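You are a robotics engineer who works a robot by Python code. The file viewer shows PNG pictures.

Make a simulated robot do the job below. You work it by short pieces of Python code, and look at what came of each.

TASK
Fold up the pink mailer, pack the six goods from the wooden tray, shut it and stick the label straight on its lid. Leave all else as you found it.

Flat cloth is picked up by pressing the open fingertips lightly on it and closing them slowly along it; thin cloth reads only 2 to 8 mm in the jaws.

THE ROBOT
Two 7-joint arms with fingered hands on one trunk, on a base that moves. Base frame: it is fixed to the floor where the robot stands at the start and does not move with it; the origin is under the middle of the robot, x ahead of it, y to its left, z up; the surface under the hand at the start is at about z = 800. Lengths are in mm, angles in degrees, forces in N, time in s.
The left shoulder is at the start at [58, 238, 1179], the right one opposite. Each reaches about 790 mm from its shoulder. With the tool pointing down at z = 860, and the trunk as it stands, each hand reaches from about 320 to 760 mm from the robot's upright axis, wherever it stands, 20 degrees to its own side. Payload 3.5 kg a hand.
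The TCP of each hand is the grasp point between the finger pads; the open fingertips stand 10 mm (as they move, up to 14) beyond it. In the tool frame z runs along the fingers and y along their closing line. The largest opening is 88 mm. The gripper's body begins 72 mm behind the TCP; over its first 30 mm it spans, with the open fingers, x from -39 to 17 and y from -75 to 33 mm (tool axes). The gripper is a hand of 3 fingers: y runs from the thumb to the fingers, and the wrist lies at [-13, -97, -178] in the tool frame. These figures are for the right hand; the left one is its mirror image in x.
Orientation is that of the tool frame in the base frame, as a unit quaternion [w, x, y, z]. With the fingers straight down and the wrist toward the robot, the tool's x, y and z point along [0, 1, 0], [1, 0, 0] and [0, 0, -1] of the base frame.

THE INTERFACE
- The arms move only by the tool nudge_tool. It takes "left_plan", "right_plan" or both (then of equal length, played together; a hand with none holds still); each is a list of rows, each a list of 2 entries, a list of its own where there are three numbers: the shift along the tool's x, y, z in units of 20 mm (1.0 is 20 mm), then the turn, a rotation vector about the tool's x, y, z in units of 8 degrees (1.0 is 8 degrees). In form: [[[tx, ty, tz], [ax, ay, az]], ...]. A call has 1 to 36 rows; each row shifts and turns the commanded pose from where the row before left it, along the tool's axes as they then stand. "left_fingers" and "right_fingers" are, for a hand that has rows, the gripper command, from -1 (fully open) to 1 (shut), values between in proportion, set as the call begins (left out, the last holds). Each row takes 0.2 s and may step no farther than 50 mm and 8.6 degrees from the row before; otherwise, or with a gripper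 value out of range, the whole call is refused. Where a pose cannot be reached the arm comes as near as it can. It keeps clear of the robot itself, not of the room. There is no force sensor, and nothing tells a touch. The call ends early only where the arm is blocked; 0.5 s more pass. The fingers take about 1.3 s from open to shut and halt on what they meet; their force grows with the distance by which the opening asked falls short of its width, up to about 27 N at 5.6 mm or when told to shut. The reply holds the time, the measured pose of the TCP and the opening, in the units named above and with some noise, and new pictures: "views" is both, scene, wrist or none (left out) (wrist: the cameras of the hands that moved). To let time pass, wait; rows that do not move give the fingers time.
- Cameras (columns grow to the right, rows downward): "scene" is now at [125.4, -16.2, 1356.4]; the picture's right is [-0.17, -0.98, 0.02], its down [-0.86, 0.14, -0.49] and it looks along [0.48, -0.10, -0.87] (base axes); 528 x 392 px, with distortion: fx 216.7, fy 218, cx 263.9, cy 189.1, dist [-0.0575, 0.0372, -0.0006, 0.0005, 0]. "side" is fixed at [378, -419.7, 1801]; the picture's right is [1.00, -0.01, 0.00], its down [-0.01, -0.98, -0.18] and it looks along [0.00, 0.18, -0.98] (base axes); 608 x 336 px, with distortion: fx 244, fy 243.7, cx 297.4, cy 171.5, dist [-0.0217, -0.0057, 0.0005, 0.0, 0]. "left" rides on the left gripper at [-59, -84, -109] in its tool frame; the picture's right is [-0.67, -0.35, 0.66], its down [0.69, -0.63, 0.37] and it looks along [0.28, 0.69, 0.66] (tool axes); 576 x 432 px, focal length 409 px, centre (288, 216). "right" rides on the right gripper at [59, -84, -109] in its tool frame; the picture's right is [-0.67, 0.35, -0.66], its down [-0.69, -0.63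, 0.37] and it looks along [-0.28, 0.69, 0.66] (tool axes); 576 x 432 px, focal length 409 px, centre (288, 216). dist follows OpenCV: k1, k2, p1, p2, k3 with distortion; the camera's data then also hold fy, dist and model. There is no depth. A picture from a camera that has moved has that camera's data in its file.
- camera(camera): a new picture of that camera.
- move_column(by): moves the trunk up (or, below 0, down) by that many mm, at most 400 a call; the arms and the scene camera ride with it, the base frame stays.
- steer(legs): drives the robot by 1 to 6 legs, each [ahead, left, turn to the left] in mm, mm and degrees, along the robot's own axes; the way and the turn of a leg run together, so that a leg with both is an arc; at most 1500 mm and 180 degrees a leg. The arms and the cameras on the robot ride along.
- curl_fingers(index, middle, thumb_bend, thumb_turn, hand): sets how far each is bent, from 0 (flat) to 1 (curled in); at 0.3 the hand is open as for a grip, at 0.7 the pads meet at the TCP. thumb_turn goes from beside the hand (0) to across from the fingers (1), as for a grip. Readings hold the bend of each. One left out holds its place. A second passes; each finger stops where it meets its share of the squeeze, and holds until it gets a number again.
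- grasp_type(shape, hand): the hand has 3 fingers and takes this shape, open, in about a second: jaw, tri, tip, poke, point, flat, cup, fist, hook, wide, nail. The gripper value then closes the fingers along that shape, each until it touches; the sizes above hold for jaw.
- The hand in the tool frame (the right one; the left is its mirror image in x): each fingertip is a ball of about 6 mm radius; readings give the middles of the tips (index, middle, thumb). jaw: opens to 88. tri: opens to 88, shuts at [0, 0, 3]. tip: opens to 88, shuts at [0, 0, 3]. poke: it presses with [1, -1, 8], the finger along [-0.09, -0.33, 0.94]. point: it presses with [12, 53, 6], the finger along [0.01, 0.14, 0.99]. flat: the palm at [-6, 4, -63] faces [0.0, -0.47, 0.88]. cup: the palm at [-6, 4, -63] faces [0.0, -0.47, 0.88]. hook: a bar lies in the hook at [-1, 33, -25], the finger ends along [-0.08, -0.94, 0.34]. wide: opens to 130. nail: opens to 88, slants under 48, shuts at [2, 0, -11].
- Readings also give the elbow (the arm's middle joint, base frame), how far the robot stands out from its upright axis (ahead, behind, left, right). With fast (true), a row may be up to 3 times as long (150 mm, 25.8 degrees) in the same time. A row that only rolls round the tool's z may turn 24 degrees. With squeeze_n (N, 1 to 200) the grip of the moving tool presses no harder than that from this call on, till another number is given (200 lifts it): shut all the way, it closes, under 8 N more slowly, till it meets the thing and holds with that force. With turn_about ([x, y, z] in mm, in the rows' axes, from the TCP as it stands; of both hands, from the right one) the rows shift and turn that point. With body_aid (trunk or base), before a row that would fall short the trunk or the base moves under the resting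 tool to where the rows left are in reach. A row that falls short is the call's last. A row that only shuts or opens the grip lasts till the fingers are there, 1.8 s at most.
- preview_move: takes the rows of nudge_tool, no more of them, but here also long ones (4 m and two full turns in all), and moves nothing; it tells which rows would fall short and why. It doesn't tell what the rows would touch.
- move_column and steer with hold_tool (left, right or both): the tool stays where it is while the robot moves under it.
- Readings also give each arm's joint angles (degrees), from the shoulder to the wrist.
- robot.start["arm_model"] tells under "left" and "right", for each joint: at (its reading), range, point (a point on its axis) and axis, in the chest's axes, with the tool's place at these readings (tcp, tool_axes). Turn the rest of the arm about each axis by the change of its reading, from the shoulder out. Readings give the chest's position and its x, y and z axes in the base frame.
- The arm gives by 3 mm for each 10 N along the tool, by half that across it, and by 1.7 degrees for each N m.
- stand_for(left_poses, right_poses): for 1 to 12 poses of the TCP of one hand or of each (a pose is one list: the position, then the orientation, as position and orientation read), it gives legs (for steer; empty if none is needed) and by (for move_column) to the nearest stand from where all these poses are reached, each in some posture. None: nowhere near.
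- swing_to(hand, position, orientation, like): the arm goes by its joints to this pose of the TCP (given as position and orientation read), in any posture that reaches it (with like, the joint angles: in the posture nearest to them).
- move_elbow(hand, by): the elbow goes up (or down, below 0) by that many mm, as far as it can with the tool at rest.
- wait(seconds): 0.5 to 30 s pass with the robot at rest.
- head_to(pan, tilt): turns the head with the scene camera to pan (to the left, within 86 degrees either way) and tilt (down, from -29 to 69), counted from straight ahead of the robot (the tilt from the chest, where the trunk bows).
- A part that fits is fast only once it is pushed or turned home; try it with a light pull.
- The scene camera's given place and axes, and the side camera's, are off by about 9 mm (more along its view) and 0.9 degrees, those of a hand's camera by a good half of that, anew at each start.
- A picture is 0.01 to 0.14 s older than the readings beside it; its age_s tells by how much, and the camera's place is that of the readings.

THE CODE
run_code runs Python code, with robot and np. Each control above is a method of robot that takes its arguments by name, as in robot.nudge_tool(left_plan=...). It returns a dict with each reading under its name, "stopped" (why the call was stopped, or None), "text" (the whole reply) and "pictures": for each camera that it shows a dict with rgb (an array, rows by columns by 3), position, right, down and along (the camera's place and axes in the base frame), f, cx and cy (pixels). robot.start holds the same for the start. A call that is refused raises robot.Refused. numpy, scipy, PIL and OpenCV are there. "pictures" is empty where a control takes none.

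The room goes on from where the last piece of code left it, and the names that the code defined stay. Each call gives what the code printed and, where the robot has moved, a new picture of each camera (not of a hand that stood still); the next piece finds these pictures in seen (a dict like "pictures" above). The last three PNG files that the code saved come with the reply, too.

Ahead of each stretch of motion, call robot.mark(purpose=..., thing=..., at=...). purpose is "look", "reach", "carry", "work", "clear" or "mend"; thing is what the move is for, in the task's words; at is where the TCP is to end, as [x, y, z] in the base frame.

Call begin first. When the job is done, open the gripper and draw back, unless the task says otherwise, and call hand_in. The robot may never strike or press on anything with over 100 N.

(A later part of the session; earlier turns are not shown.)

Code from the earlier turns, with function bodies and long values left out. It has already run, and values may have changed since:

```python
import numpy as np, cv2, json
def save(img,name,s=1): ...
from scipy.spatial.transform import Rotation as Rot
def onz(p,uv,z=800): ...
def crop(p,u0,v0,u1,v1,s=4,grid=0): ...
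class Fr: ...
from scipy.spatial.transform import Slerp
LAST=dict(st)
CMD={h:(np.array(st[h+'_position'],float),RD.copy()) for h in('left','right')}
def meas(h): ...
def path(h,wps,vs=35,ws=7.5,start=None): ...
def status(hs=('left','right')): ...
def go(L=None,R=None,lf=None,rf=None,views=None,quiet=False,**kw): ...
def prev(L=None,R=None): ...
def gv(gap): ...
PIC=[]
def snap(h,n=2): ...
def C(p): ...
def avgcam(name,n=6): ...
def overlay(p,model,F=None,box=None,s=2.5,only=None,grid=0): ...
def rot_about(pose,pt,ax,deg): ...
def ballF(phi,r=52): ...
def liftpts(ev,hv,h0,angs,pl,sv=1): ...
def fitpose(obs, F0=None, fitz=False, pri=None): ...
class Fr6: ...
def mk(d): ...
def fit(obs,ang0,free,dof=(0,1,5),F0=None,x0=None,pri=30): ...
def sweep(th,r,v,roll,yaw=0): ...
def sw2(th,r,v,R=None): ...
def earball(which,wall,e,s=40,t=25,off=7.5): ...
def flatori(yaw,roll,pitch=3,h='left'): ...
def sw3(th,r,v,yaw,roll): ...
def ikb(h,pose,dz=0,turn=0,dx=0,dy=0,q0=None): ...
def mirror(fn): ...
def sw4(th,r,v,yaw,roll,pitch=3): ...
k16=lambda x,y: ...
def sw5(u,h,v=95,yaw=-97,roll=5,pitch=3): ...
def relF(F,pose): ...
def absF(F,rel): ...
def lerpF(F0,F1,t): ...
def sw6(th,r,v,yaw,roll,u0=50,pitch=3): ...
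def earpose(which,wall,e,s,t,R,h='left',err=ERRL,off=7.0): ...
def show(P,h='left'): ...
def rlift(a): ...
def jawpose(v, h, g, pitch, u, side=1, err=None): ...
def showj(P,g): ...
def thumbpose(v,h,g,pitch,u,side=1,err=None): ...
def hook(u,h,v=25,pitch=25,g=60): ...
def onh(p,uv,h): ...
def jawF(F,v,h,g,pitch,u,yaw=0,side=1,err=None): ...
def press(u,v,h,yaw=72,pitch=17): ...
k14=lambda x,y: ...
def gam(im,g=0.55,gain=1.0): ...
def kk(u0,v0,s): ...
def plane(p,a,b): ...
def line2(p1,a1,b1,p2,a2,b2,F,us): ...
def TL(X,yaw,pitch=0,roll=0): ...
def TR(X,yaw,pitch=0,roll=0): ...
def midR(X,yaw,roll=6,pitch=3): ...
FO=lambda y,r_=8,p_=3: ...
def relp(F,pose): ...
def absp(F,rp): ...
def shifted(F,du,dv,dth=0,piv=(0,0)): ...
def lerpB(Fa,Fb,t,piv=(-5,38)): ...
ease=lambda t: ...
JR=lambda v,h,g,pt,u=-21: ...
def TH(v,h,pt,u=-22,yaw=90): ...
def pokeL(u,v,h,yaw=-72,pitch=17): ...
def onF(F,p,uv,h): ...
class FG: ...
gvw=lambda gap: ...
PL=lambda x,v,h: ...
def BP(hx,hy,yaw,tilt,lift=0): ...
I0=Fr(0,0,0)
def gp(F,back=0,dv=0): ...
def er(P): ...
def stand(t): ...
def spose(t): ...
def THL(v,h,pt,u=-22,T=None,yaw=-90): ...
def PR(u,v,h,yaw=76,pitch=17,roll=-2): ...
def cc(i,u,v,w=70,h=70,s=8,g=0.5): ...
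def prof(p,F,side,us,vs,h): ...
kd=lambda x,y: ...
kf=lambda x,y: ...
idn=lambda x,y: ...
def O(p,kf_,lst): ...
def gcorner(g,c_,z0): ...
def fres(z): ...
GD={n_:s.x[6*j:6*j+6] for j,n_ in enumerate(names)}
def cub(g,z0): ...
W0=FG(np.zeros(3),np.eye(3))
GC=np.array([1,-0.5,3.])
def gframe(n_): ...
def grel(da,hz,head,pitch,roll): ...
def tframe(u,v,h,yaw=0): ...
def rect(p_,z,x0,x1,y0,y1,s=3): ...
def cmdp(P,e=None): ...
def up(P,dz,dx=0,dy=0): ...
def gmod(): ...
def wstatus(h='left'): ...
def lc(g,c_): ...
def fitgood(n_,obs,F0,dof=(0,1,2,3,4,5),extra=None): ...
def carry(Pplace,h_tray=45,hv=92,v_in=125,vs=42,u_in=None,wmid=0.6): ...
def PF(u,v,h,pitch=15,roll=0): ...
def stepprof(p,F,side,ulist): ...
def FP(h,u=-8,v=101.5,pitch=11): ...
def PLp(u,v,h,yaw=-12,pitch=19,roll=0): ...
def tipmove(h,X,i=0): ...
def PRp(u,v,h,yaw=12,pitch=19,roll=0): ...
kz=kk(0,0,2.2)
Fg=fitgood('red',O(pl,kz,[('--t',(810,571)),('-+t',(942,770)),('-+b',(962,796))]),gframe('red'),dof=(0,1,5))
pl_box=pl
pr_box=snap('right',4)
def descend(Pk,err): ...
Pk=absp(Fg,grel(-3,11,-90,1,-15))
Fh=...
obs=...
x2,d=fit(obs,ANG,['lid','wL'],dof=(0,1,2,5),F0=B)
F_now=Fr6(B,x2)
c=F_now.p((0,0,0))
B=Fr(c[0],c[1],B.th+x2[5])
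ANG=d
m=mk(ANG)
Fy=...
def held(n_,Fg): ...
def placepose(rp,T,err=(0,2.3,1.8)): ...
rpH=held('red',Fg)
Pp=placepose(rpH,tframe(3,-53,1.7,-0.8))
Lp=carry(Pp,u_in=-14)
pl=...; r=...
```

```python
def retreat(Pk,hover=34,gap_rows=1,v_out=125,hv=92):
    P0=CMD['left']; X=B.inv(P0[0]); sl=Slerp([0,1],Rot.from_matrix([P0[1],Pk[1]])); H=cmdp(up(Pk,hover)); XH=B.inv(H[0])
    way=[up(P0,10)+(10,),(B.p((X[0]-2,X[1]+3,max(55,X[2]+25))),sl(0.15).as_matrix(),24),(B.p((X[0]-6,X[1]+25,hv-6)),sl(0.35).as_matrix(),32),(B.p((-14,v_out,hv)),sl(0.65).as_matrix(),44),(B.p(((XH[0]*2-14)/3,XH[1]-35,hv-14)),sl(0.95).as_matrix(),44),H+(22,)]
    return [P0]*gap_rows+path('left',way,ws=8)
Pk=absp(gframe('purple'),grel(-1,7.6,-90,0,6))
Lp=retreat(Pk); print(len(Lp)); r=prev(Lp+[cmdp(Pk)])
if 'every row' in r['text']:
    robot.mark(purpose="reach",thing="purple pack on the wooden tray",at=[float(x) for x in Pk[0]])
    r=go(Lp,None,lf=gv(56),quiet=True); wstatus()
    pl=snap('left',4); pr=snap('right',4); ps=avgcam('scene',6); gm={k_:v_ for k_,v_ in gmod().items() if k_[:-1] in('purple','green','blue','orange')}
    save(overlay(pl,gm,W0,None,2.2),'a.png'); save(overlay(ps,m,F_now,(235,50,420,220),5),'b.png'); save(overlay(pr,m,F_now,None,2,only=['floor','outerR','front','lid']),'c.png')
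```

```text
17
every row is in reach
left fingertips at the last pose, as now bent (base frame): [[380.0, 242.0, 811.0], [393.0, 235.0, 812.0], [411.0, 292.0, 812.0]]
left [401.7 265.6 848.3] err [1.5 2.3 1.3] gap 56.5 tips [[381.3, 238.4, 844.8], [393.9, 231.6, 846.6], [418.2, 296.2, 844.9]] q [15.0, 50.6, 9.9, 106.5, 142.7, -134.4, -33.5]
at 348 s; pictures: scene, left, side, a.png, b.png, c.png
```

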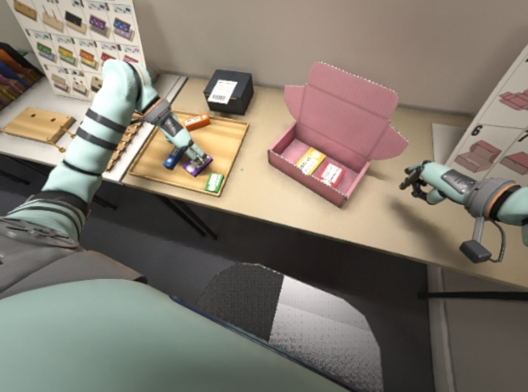

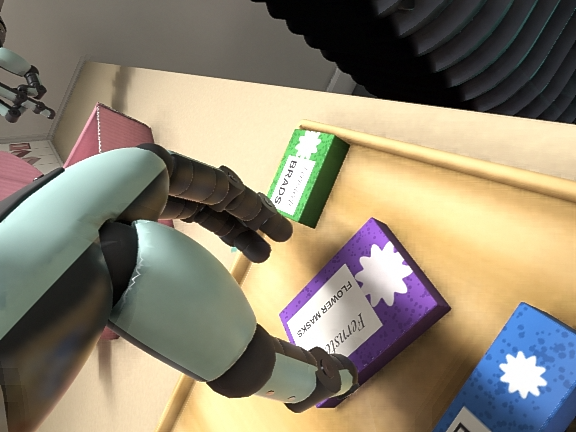

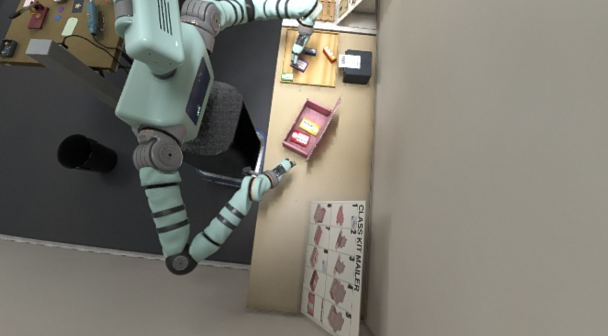

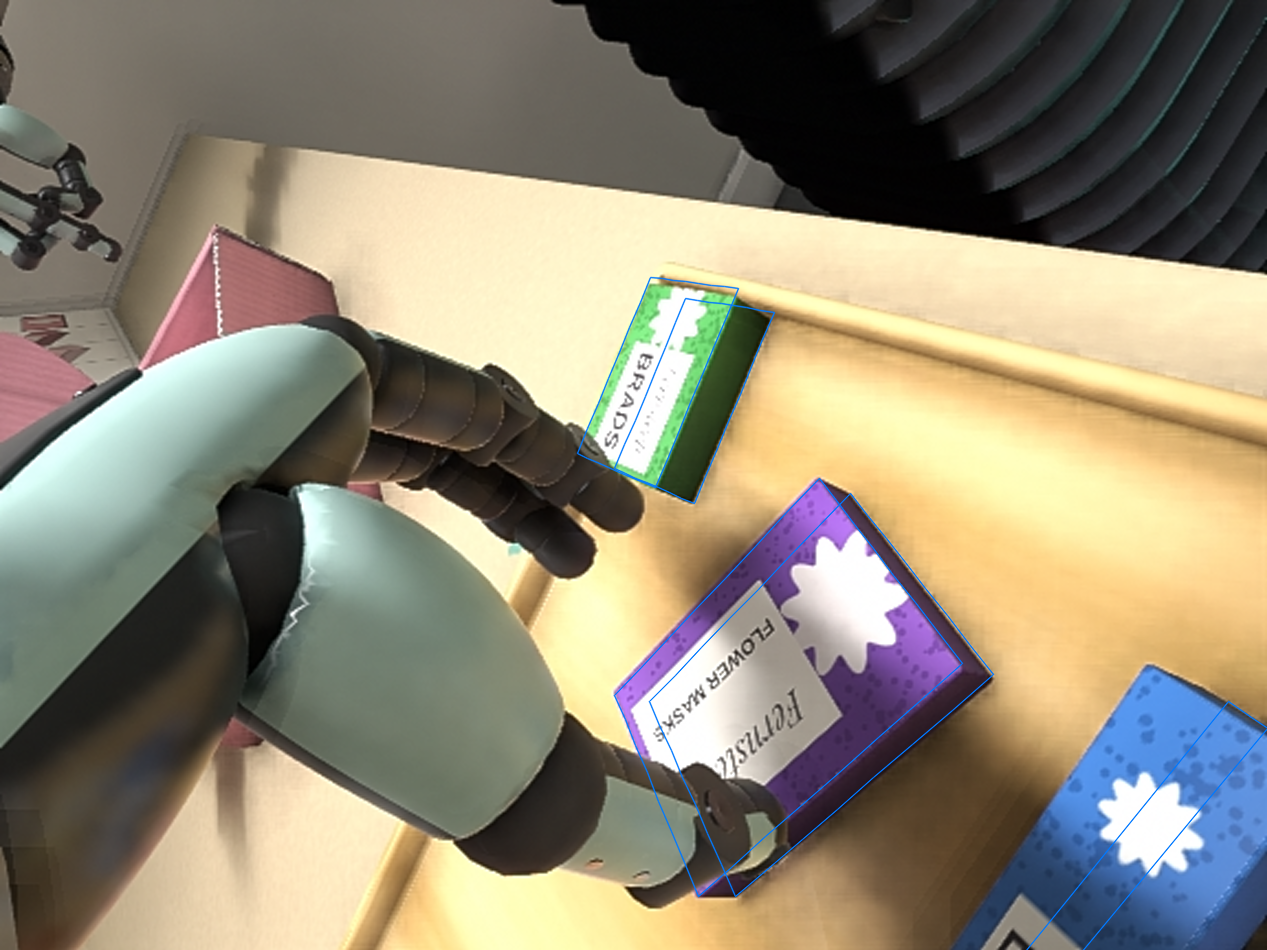

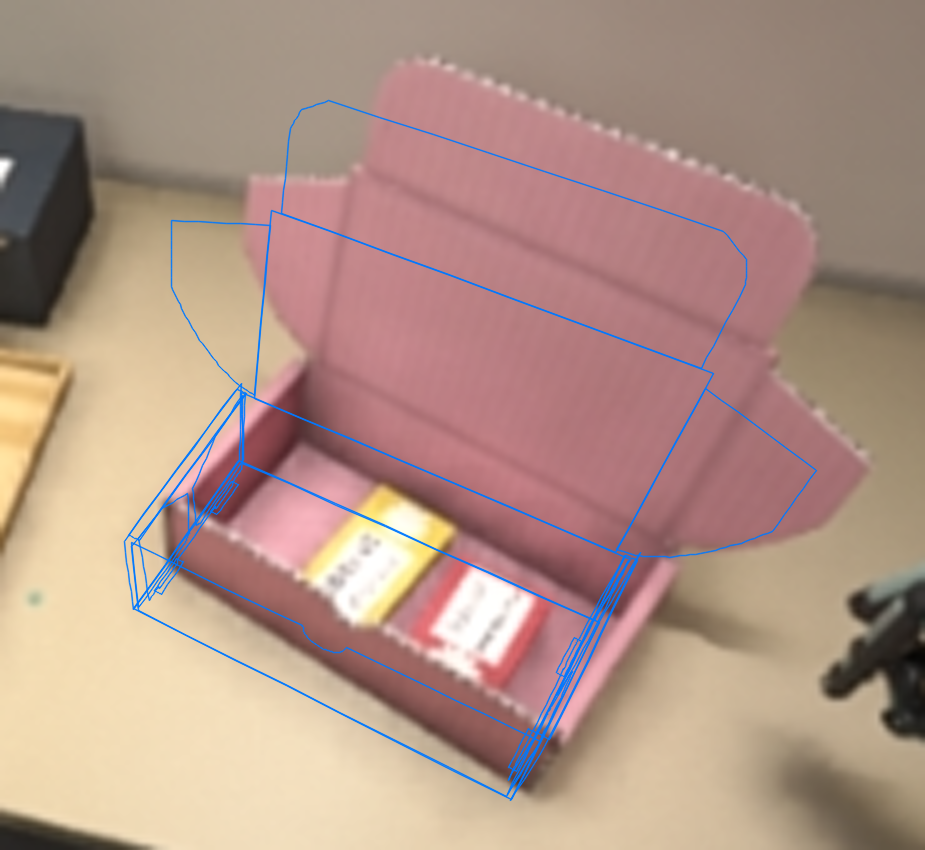

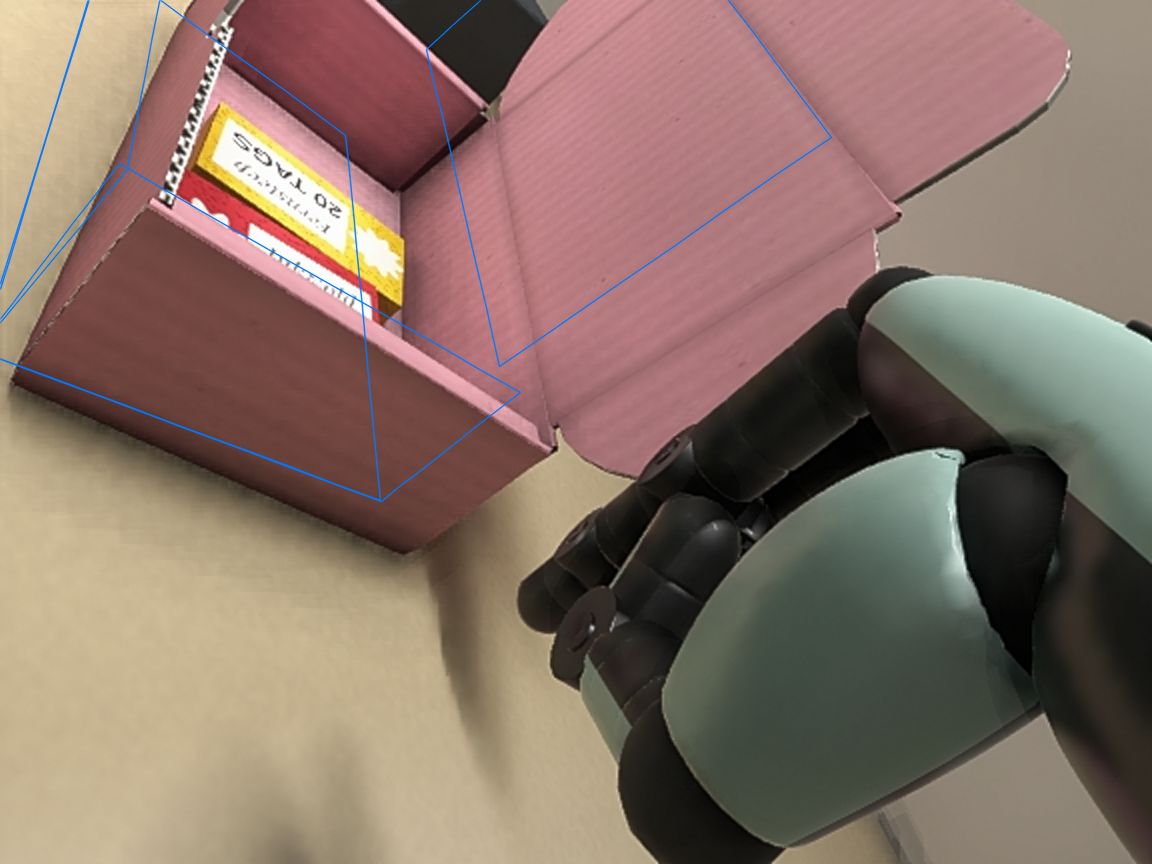

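```python
import inspect
ps=avgcam('scene',8); pd_=avgcam('side',8); pr=snap('right',3); pl=snap('left',3)
save(crop(ps,235,50,435,230,5),'a.png')
save(crop(pr,0,0,576,432,2),'b.png')
save(crop(pd_,250,60,400,180,6),'c.png')
print(B.th, status())
```

```text
left B [-126.7  270.9   48.3] err [0.5 2.7 1.3] aerr [-0.2  0.2  0.1] gap 56.5 bend [0.45, 0.45, 0.44, 0.99] q [15.0, 50.6, 9.9, 106.5, 142.7, -134.4, -33.5] elb [181.2, 440.2, 935.4]
   tips(B) [[-135.4, 238.0, 44.8], [-121.2, 236.4, 46.6], [-122.7, 305.4, 44.9]] tool [[-5.5, 33.6, 3.1], [8.9, 33.7, 2.7], [-0.2, -34.8, 3.3]]
right B [  14.9 -201.4   89.9] err [ 2.4  2.5 -0.4] aerr [-0.4  0.   0. ] gap 0.1 bend [0.71, 0.93, 1.0, 1.0] q [41.0, 75.5, -45.8, 132.8, 59.6, -38.2, 36.1] elb [49.4, -535.8, 1059.4]
   tips(B) [[14.5, -198.9, 87.1], [13.6, -219.3, 127.2], [3.2, -210.2, 122.4]] tool [[1.7, 1.0, 3.3], [-7.9, -3.4, -40.5], [5.7, -2.4, -35.1]]
-21.806058867531473 None
at 348 s; pictures: a.png, b.png, c.png
```

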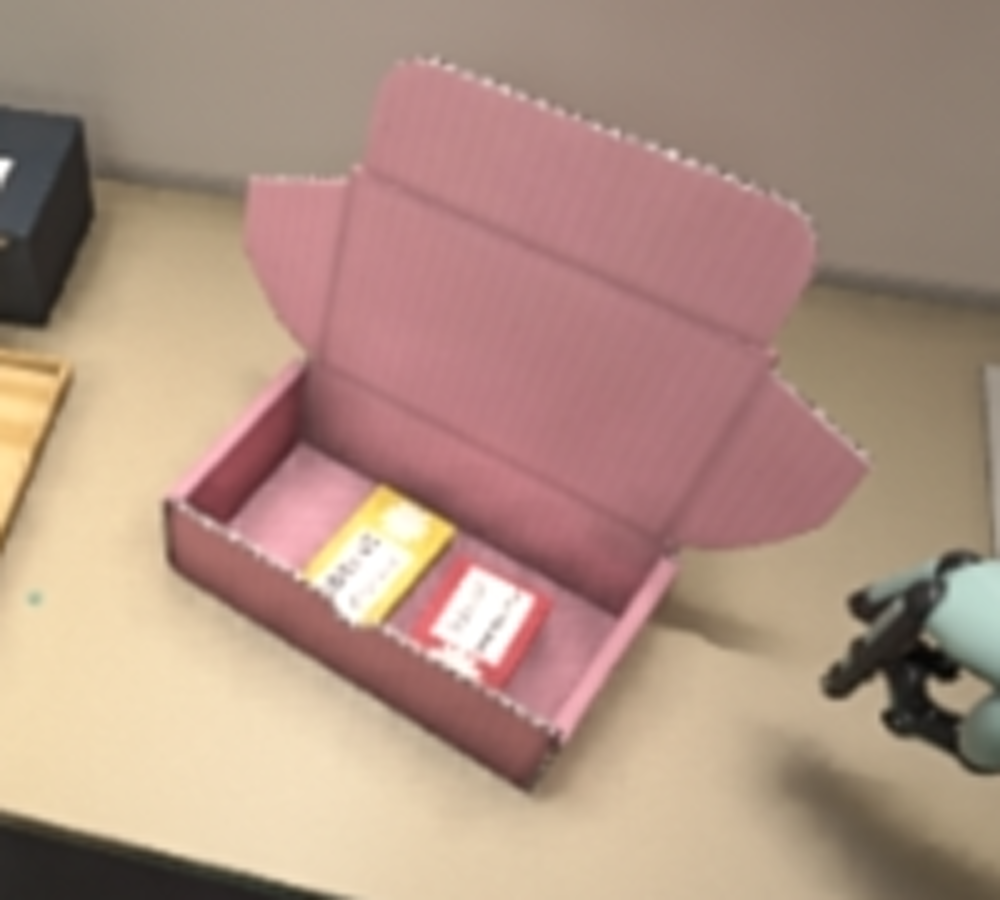

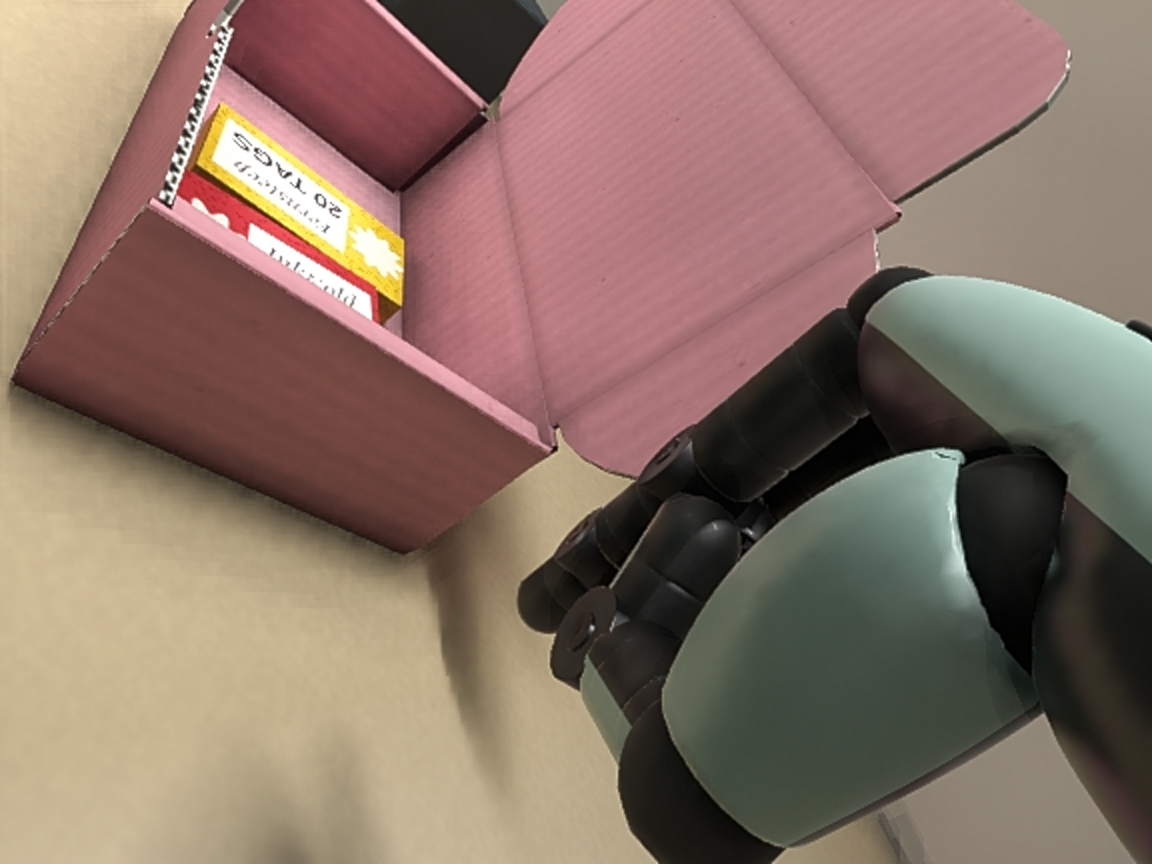

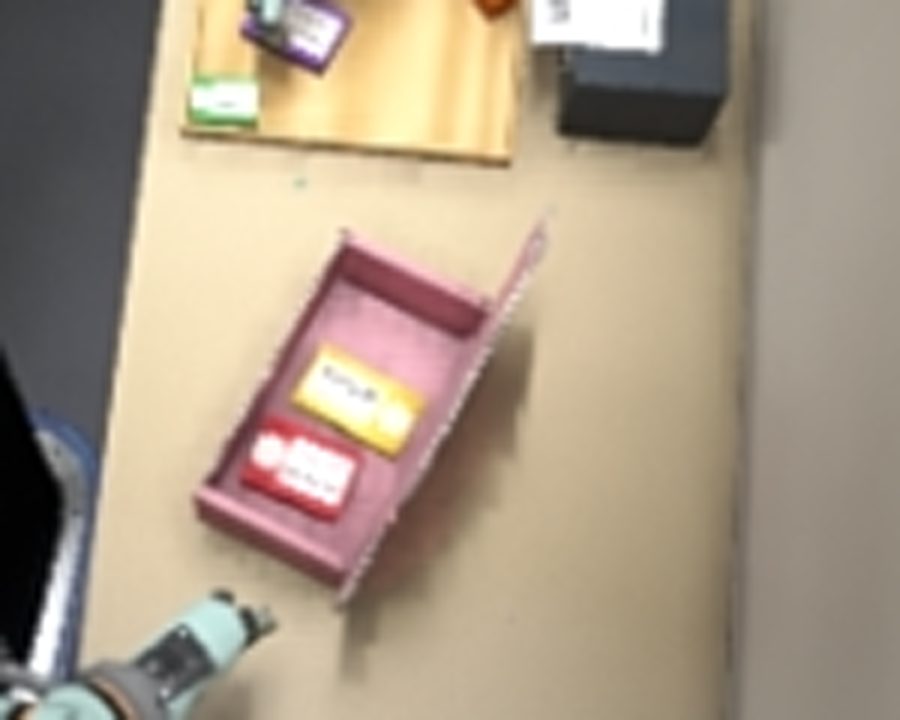

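```python
k1=kk(235,50,5); k2=kk(0,0,2)
obs=[(ps,k1(*uv),n,i) for n,i,uv in [('floor',3,(172,568)),('floor',2,(531,792)),('outerL',2,(165,500)),('outerR',2,(563,742)),('lid',1,(357,168)),('lid',2,(775,355)),('wL',6,(248,178)),('wR',6,(870,463))] if n in mk(ANG)]
obs+=[(pr,k2(*uv),n,i) for n,i,uv in [('floor',2,(12,380)),('floor',1,(407,554)),('outerR',2,(150,202)),('outerR',1,(555,448)),('outerL',1,(490,108)),('lid',2,(899,215))]]
print(list(mk(ANG).keys()), len(obs))
x,d=fit(obs,ANG,['lid','wL','wR'],dof=(0,1,5),F0=B)
F_now=Fr6(B,x); c=F_now.p((0,0,0)); print(c, B.th+x[5])
m=mk(d)
save(overlay(ps,m,F_now,(235,50,435,230),5),'a.png'); save(overlay(pr,m,F_now,None,2),'b.png')
```

```text
['floor', 'slot11', 'slot1-1', 'slot-11', 'slot-1-1', 'front', 'back', 'eFL', 'eFR', 'eBL', 'eBR', 'outerL', 'stripL', 'innerL', 'outerR', 'stripR', 'innerR', 'lid', 'wL', 'wR', 'flap'] 14
pose [ 18.7 -12.2   0.    0.    0.   -6. ] {'lid': -14.2, 'wL': 1.7, 'wR': -3.2} res [0.6 0.8 0.7 1.7 0.9 1.4 1.1 1.4 0.6 0.9 2.  1.1 1.4 2.3]
[431.45933596 -51.20073107 800.        ] -27.855223554677778
at 348 s; pictures: a.png, b.png
```

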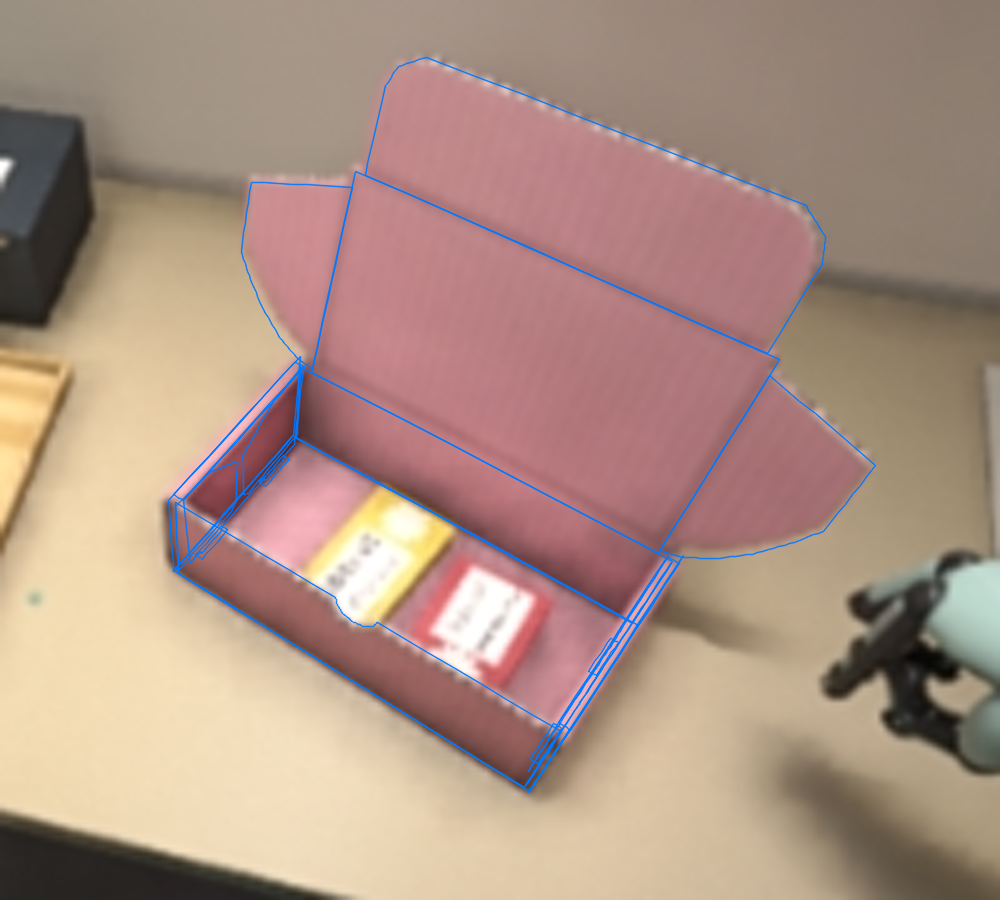

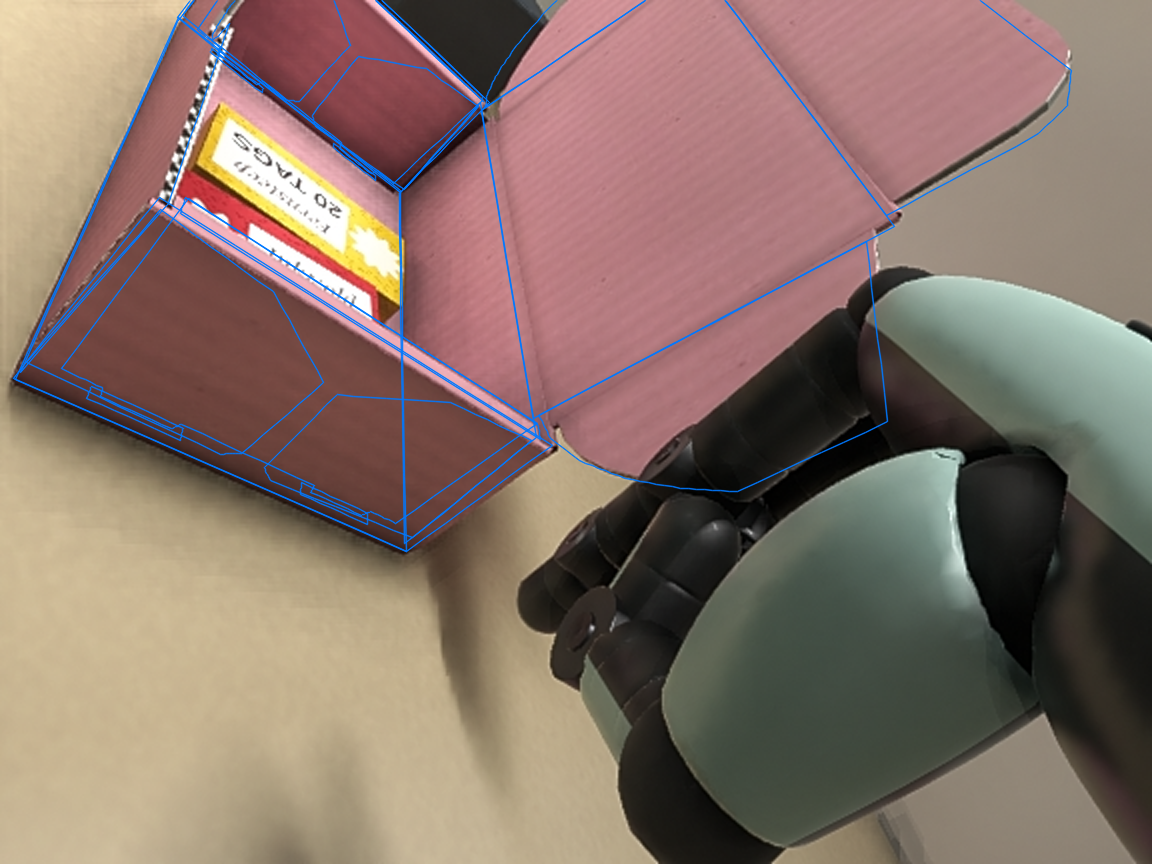

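```python
B=Fr(c[0],c[1],B.th+x[5]); F_now=Fr6(B,np.zeros(6)); ANG.update(d)
k3=kk(250,60,6)
for nm,h_,pts in [('yellow',11.2,[(325,345),(424,400),(398,456),(293,400)]),('red',18.2,[(268,418),(364,468),(337,520),(238,470)])]:
    print(nm,'side',[B.inv(onz(C(pd_),k3(*uv),800+h_)).round(1) for uv in pts])
for nm,h_,pts in [('yellow',11.2,[(380,487),(457,527)]),('red',18.2,[(459,553),(552,599),(508,686)])]:
    print(nm,'scene',[B.inv(onz(C(ps),k1(*uv),800+h_)).round(1) for uv in pts])
print('yellow r',[B.inv(onz(C(pr),k2(*uv),811.2)).round(1) for uv in [(221,104),(197,162),(404,240),(404,303)]])
print('red r',[B.inv(onz(C(pr),k2(*uv),818.2)).round(1) for uv in [(377,298)]])
print(GD)
save(overlay(pd_,m,F_now,(250,60,400,180),6,only=['floor','strip','lid']),'c.png')
print(GC)
```

```text
yellow side [array([[-35.7,  47.7,  11.2]]), array([[46. , 43. , 11.2]]), array([[48.2, -3.1, 11.2]]), array([[-37. ,  -0.2,  11.2]])]
red side [array([[-45.3, -22.7,  18.2]]), array([[ 31.5, -24.5,  18.2]]), array([[ 31.9, -67. ,  18.2]]), array([[-46.3, -66.5,  18.2]])]
yellow scene [array([[46.9, 43.4, 11.2]]), array([[48.2, -3.8, 11.2]])]
red scene [array([[ 29.6, -14.4,  18.2]]), array([[ 32.8, -66.2,  18.2]]), array([[-23.2, -72.7,  18.2]])]
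yellow r [array([[-34.8,  47.3,  11.2]]), array([[-36.6,   2.7,  11.2]]), array([[50.3, 46.6, 11.2]]), array([[49.6,  2.2, 11.2]])]
red r [array([[ 31.2, -17.6,  18.2]])]
{'yellow': array([4.08600000e+02, 3.97600000e+02, 1.16045093e-01, 8.50973183e+01,
       4.78000000e+01, 9.26467318e+00]), 'blue': array([428.45501683, 336.19625516, -15.64588594, 107.43182953,
        20.31235126,  20.41901817]), 'purple': array([402.50817221, 264.16522165, -28.19134076,  69.24408576,
        48.03563136,  11.10914286]), 'red': array([505.41566371, 228.84139039,   1.77636385,  74.08373503,
        50.99179223,  16.27579565]), 'orange': array([541.51454619, 309.88769007, -58.35142863,  71.42447634,
        24.03682609,  22.27707786]), 'green': array([348.10472332, 199.53256249,  -1.84833677,  50.88198952,
        34.92362278,  13.62575605])}
[ 1.  -0.5  3. ]
at 348 s; pictures: c.png
```

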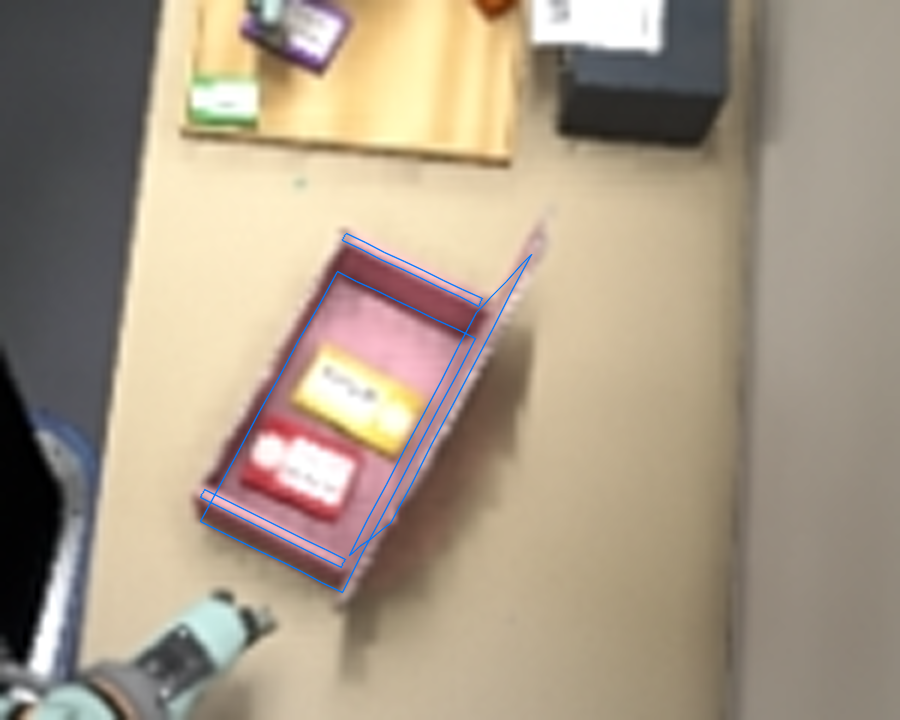

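```python
robot.mark(purpose='reach',thing='purple good on the tray',at=[float(v) for v in Pk[0]])
go(descend(Pk,(1.5,2.3,1.3)),lf=gv(60))
go([CMD['left']],lf=gv(36),squeeze_n=10)
rp=held('purple',gframe('purple'))
Pp=placepose(rp,tframe(5,24,11.4),err=(0,2.3,1.5))
print(B.inv(Pp[0]).round(1))
Lc=carry(Pp); print(len(Lc)); prev(Lc)
pl=snap('left',2); save(pl['rgb'],'a.png',1.5)
```

```text
t 348.9
left B [-178.1  261.7   13.6] err [-2.6 -0.4  0.2] aerr [-0.3  0.1  0.1] gap 59.9 bend [0.43, 0.43, 0.43, 0.99] q [13.2, 45.9, 9.6, 104.7, 137.2, -134.5, -37.4] elb [173.0, 426.2, 913.6]
   tips(B) [[-182.7, 227.2, 10.1], [-168.3, 226.0, 11.2], [-177.8, 297.6, 11.0]] tool [[-4.8, 34.5, 3.2], [9.6, 35.7, 3.6], [-0.1, -35.9, 2.4]]
t 350.0
left B [-177.1  263.3   15.3] err [-1.6  1.2  1.9] aerr [-0.3  0.1  0.1] gap 45.1 bend [0.49, 0.49, 0.5, 1.0] q [13.1, 45.8, 9.7, 104.8, 137.2, -134.5, -37.5] elb [168.9, 428.6, 912.5]
   tips(B) [[-182.4, 233.6, 11.8], [-167.2, 234.3, 13.5], [-176.9, 290.8, 13.6]] tool [[-5.6, 29.7, 3.1], [9.7, 28.9, 3.0], [-0.1, -27.5, 1.6]]
[ 0.9 22.6 21. ]
17
every row is in reach
left fingertips at the last pose, as now bent (base frame): [[425.0, -53.0, 819.0], [437.0, -59.0, 821.0], [455.0, -5.0, 821.0]]
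at 350 s; pictures: scene, left, side, a.png
```

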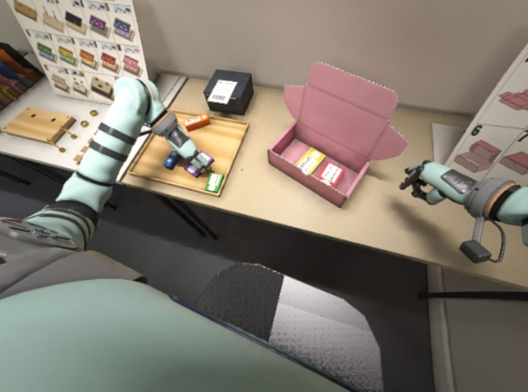

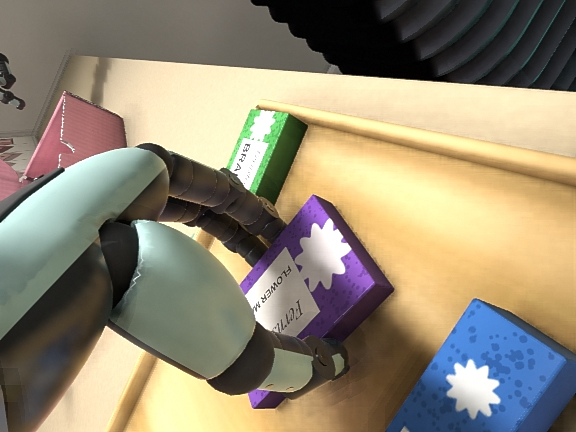

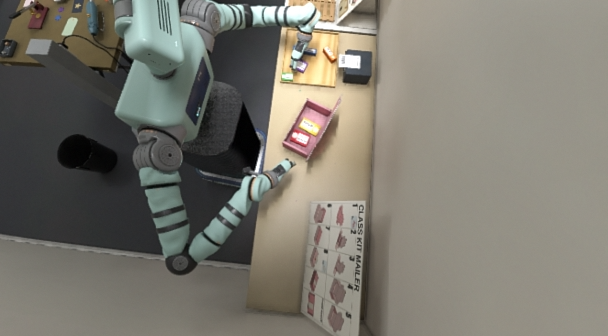

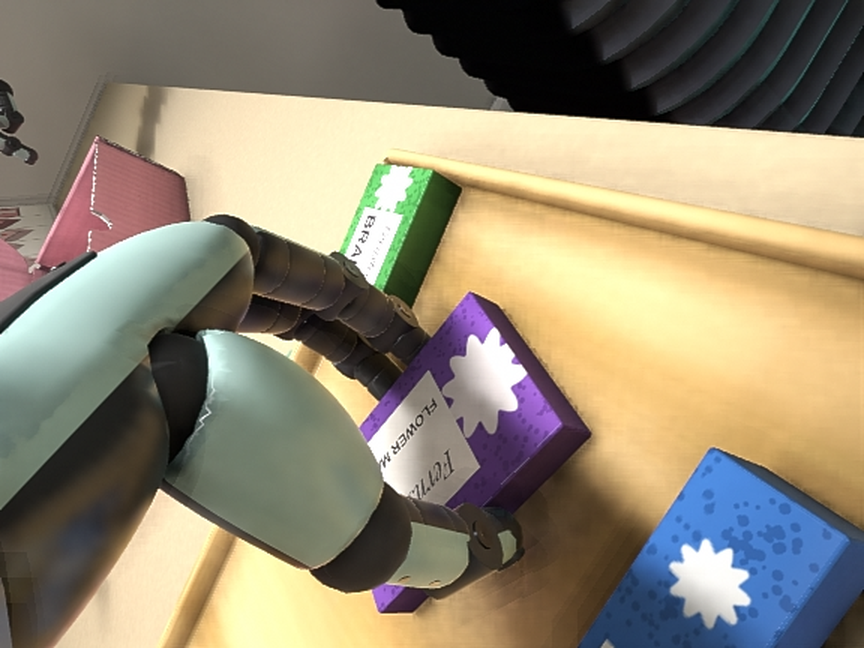

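```python
save(overlay(pl,gmod(),I0,None,1.5,only=['purple','green','blue']),'a.png')
# clearance of wrist / forearm from the lid plane along the carry
def lidclear(P,hand='left',lid=None):
    lid=ANG['lid'] if lid is None else lid
    a=np.radians(90+lid); d_=np.array([-np.cos(a)*-1,0,0])
    n_=np.array([-np.cos(np.radians(lid)),0,np.sin(np.radians(-lid))]); o_=np.array([55.5,0,60.5])
    sx=-1 if hand=='left' else 1
    pts={'wrist':[-13*sx,-97,-178],'bodyA':[-39*sx,33,-72],'bodyB':[-39*sx,-75,-102],'bodyC':[-39*sx,33,-102],'bodyD':[17*sx,33,-102],'fing':[-24*sx,45,-45],'cam':[59*sx,-84,-109]}
    return {k:round(float((B.inv(P[0]+P[1]@np.array(v))-o_)@n_)) for k,v in pts.items()}
for P in Lc[5::2]: print(B.inv(P[0]).round(0),lidclear(P))
```

```text
[-61. 204.  84.] {'wrist': 168, 'bodyA': 107, 'bodyB': 117, 'bodyC': 118, 'bodyD': 170, 'fing': 112, 'cam': 212}
[-23. 151.  89.] {'wrist': 132, 'bodyA': 72, 'bodyB': 82, 'bodyC': 82, 'bodyD': 134, 'fing': 76, 'cam': 176}
[-2. 85. 90.] {'wrist': 112, 'bodyA': 51, 'bodyB': 62, 'bodyC': 62, 'bodyD': 114, 'fing': 56, 'cam': 156}
[ 0. 35. 74.] {'wrist': 106, 'bodyA': 45, 'bodyB': 55, 'bodyC': 55, 'bodyD': 108, 'fing': 50, 'cam': 150}
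[ 1. 24. 46.] {'wrist': 99, 'bodyA': 38, 'bodyB': 48, 'bodyC': 48, 'bodyD': 100, 'fing': 42, 'cam': 142}
[ 1. 23. 24.] {'wrist': 93, 'bodyA': 32, 'bodyB': 42, 'bodyC': 42, 'bodyD': 95, 'fing': 37, 'cam': 137}
at 350 s; pictures: a.png
```

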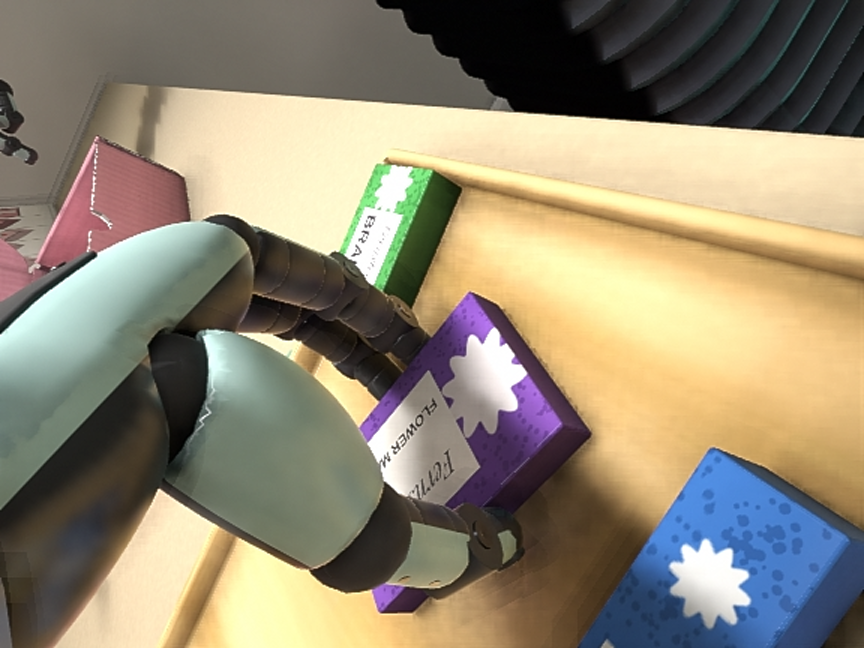

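```python
pl_pick=pl
print(I0.p((0,0,0)),W0.p((0,0,0)))
robot.mark(purpose='carry',thing='purple good into the mailer',at=[float(v) for v in Pp[0]])
go(Lc)
pl=snap('left',2); pr=snap('right',2)
save(pl['rgb'],'b.png',1.5); save(crop(pr,0,0,320,260,3),'c.png')
save(overlay(pl_pick,gmod(),W0,None,1.5,only=['purple','green','blue']),'a.png')
```

```text
[  0.   0. 800.] [0. 0. 0.]
t 353.7
left B [-0.3 22.8 23.9] err [-1.1  0.2  2.9] aerr [-0.2  0.1  0.2] gap 44.8 bend [0.5, 0.5, 0.5, 1.0] q [43.8, 18.8, -17.9, 93.2, 105.3, -119.6, -23.1] elb [282.3, 240.0, 896.1]
   tips(B) [[-4.3, -5.2, 20.8], [9.4, -4.9, 22.0], [0.1, 51.4, 22.0]] tool [[-4.4, 28.0, 2.7], [9.3, 27.7, 3.0], [0.3, -28.6, 1.8]]
at 354 s; pictures: scene, left, side, b.png, c.png, a.png
```

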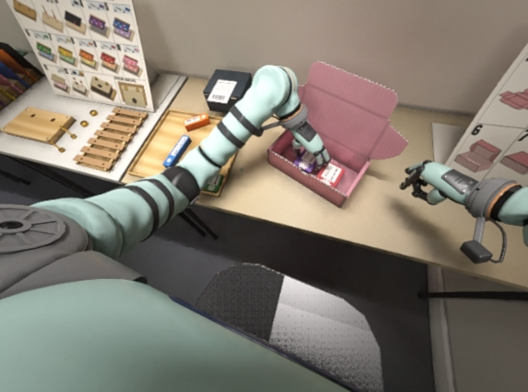

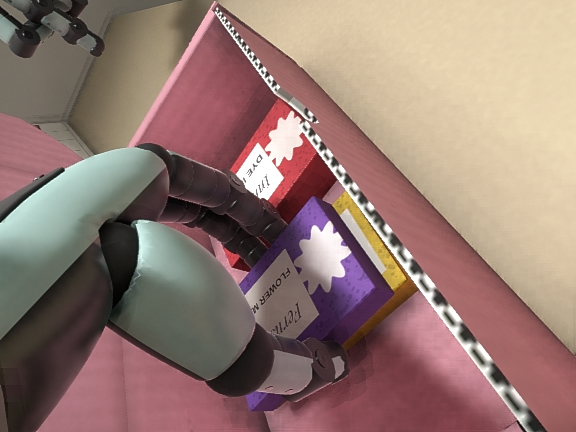

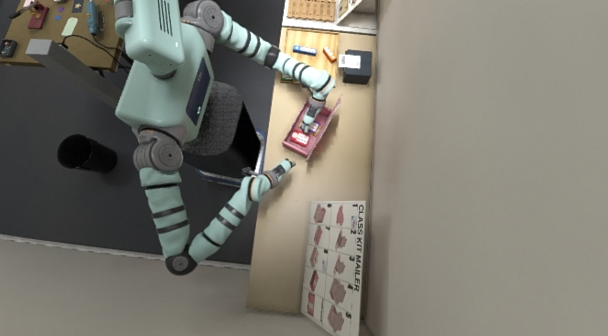

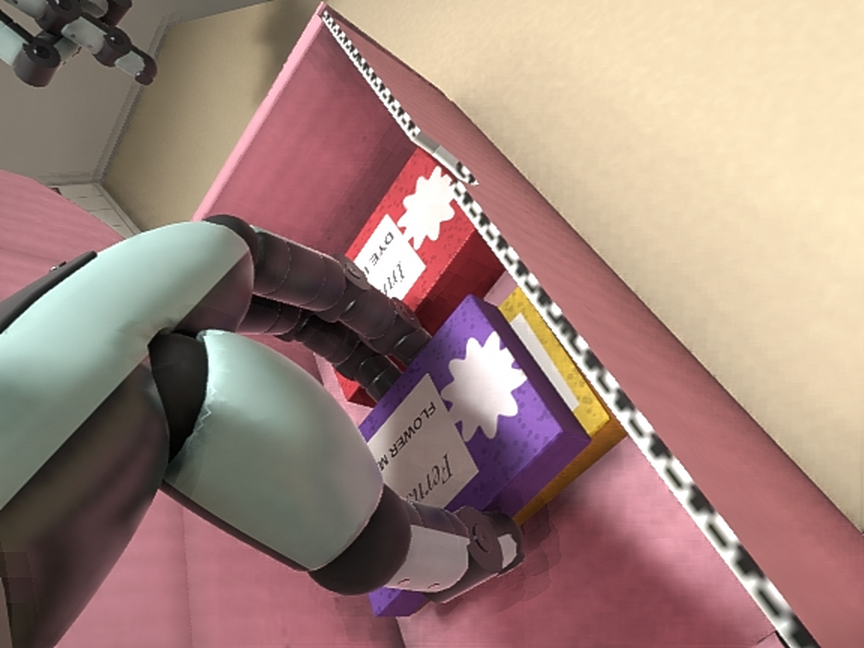

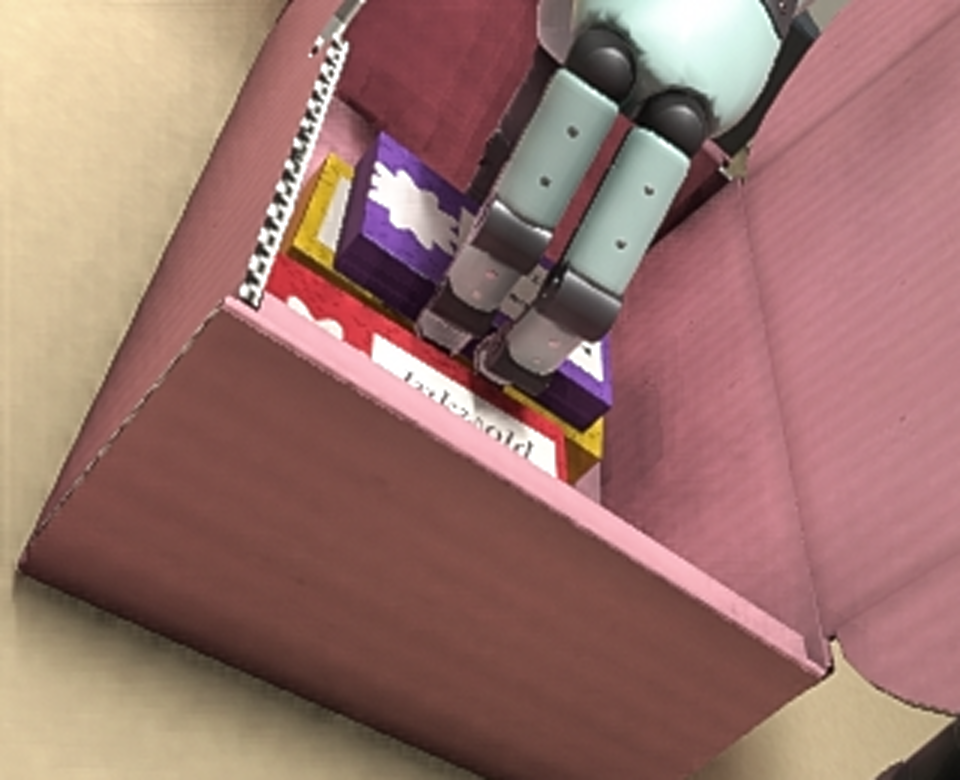

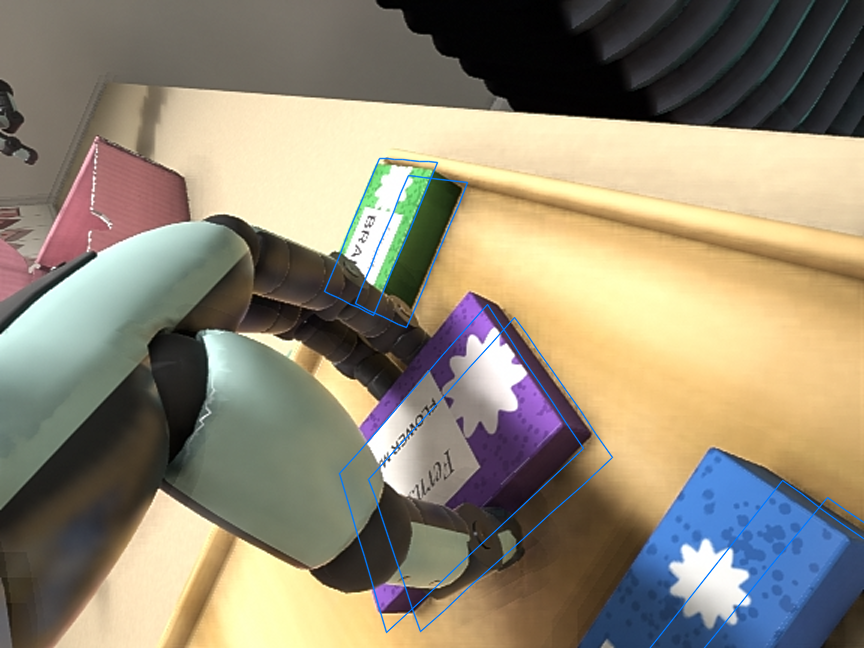

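```python
G=gframe('green')
def gpose(G,da,db,hz,head=-90,pitch=0,roll=6):
    p_,R_=grel(da,hz,head,pitch,roll); return absp(G,(p_+np.array([0,db,0]),R_))
Pk=gpose(G,1,4,18.3)
print(Pk[0])
Lr=retreat(Pk,hover=22); prev(Lr); print(len(Lr))
for P in Lr[::2]: print(B.inv(P[0]).round(0),lidclear(P)['bodyA'])
```

```text
[347.90966523 203.04067914 825.37130628]
every row is in reach
left fingertips at the last pose, as now bent (base frame): [[341.0, 175.0, 844.0], [355.0, 175.0, 845.0], [347.0, 232.0, 845.0]]
15
[ 1. 23. 21.] 32
[-0. 24. 43.] 37
[-3. 37. 70.] 44
[-10.  86.  89.] 52
[-54. 133.  87.] 92
[-133.  149.   78.] 164
[-162.  167.   62.] 189
[-192.  184.   46.] 214
at 354 s; pictures: scene, side
```

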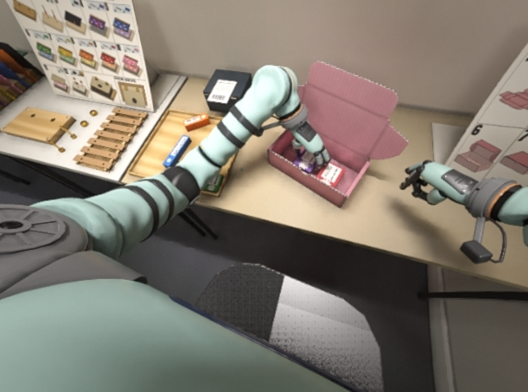

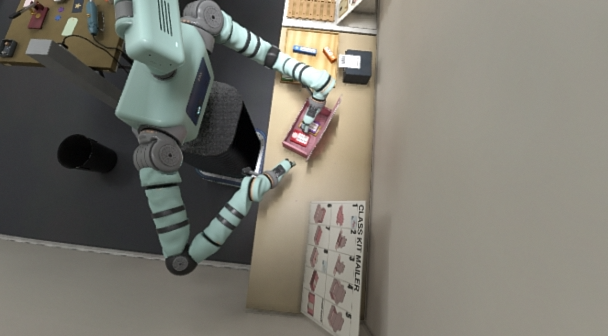

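```python
robot.mark(purpose='clear',thing='purple good',at=[float(v) for v in up(CMD['left'],10)[0]])
go(Lr[:1],lf=gv(54),quiet=True)
robot.mark(purpose='reach',thing='green good on the tray',at=[float(v) for v in Pk[0]])
go(Lr[1:])
pl=snap('left',3); ps=avgcam('scene',6); pd_=avgcam('side',6)
save(overlay(pl,gmod(),W0,None,2,only=['green']),'a.png')
save(overlay(ps,gmod(),W0,(120,95,360,215),4,only=['green','blue','orange']),'b.png')
save(overlay(pd_,gmod(),W0,(270,20,350,160),6,only=['green','blue','orange']),'c.png')
```

```text
t 358.1
left B [-192.6  184.7   44.9] err [-0.6  0.3 -0.8] aerr [0.  0.2 0.2] gap 53.5 bend [0.46, 0.45, 0.46, 1.0] q [4.0, 39.0, 13.0, 130.7, 117.3, -118.6, -11.4] elb [117.2, 416.0, 886.2]
   tips(B) [[-182.6, 153.6, 41.5], [-169.0, 159.3, 42.0], [-206.5, 215.5, 43.7]] tool [[-5.1, 32.3, 2.8], [9.6, 33.2, 3.8], [1.0, -33.7, 1.4]]
at 358 s; pictures: scene, left, side, a.png, b.png, c.png
```

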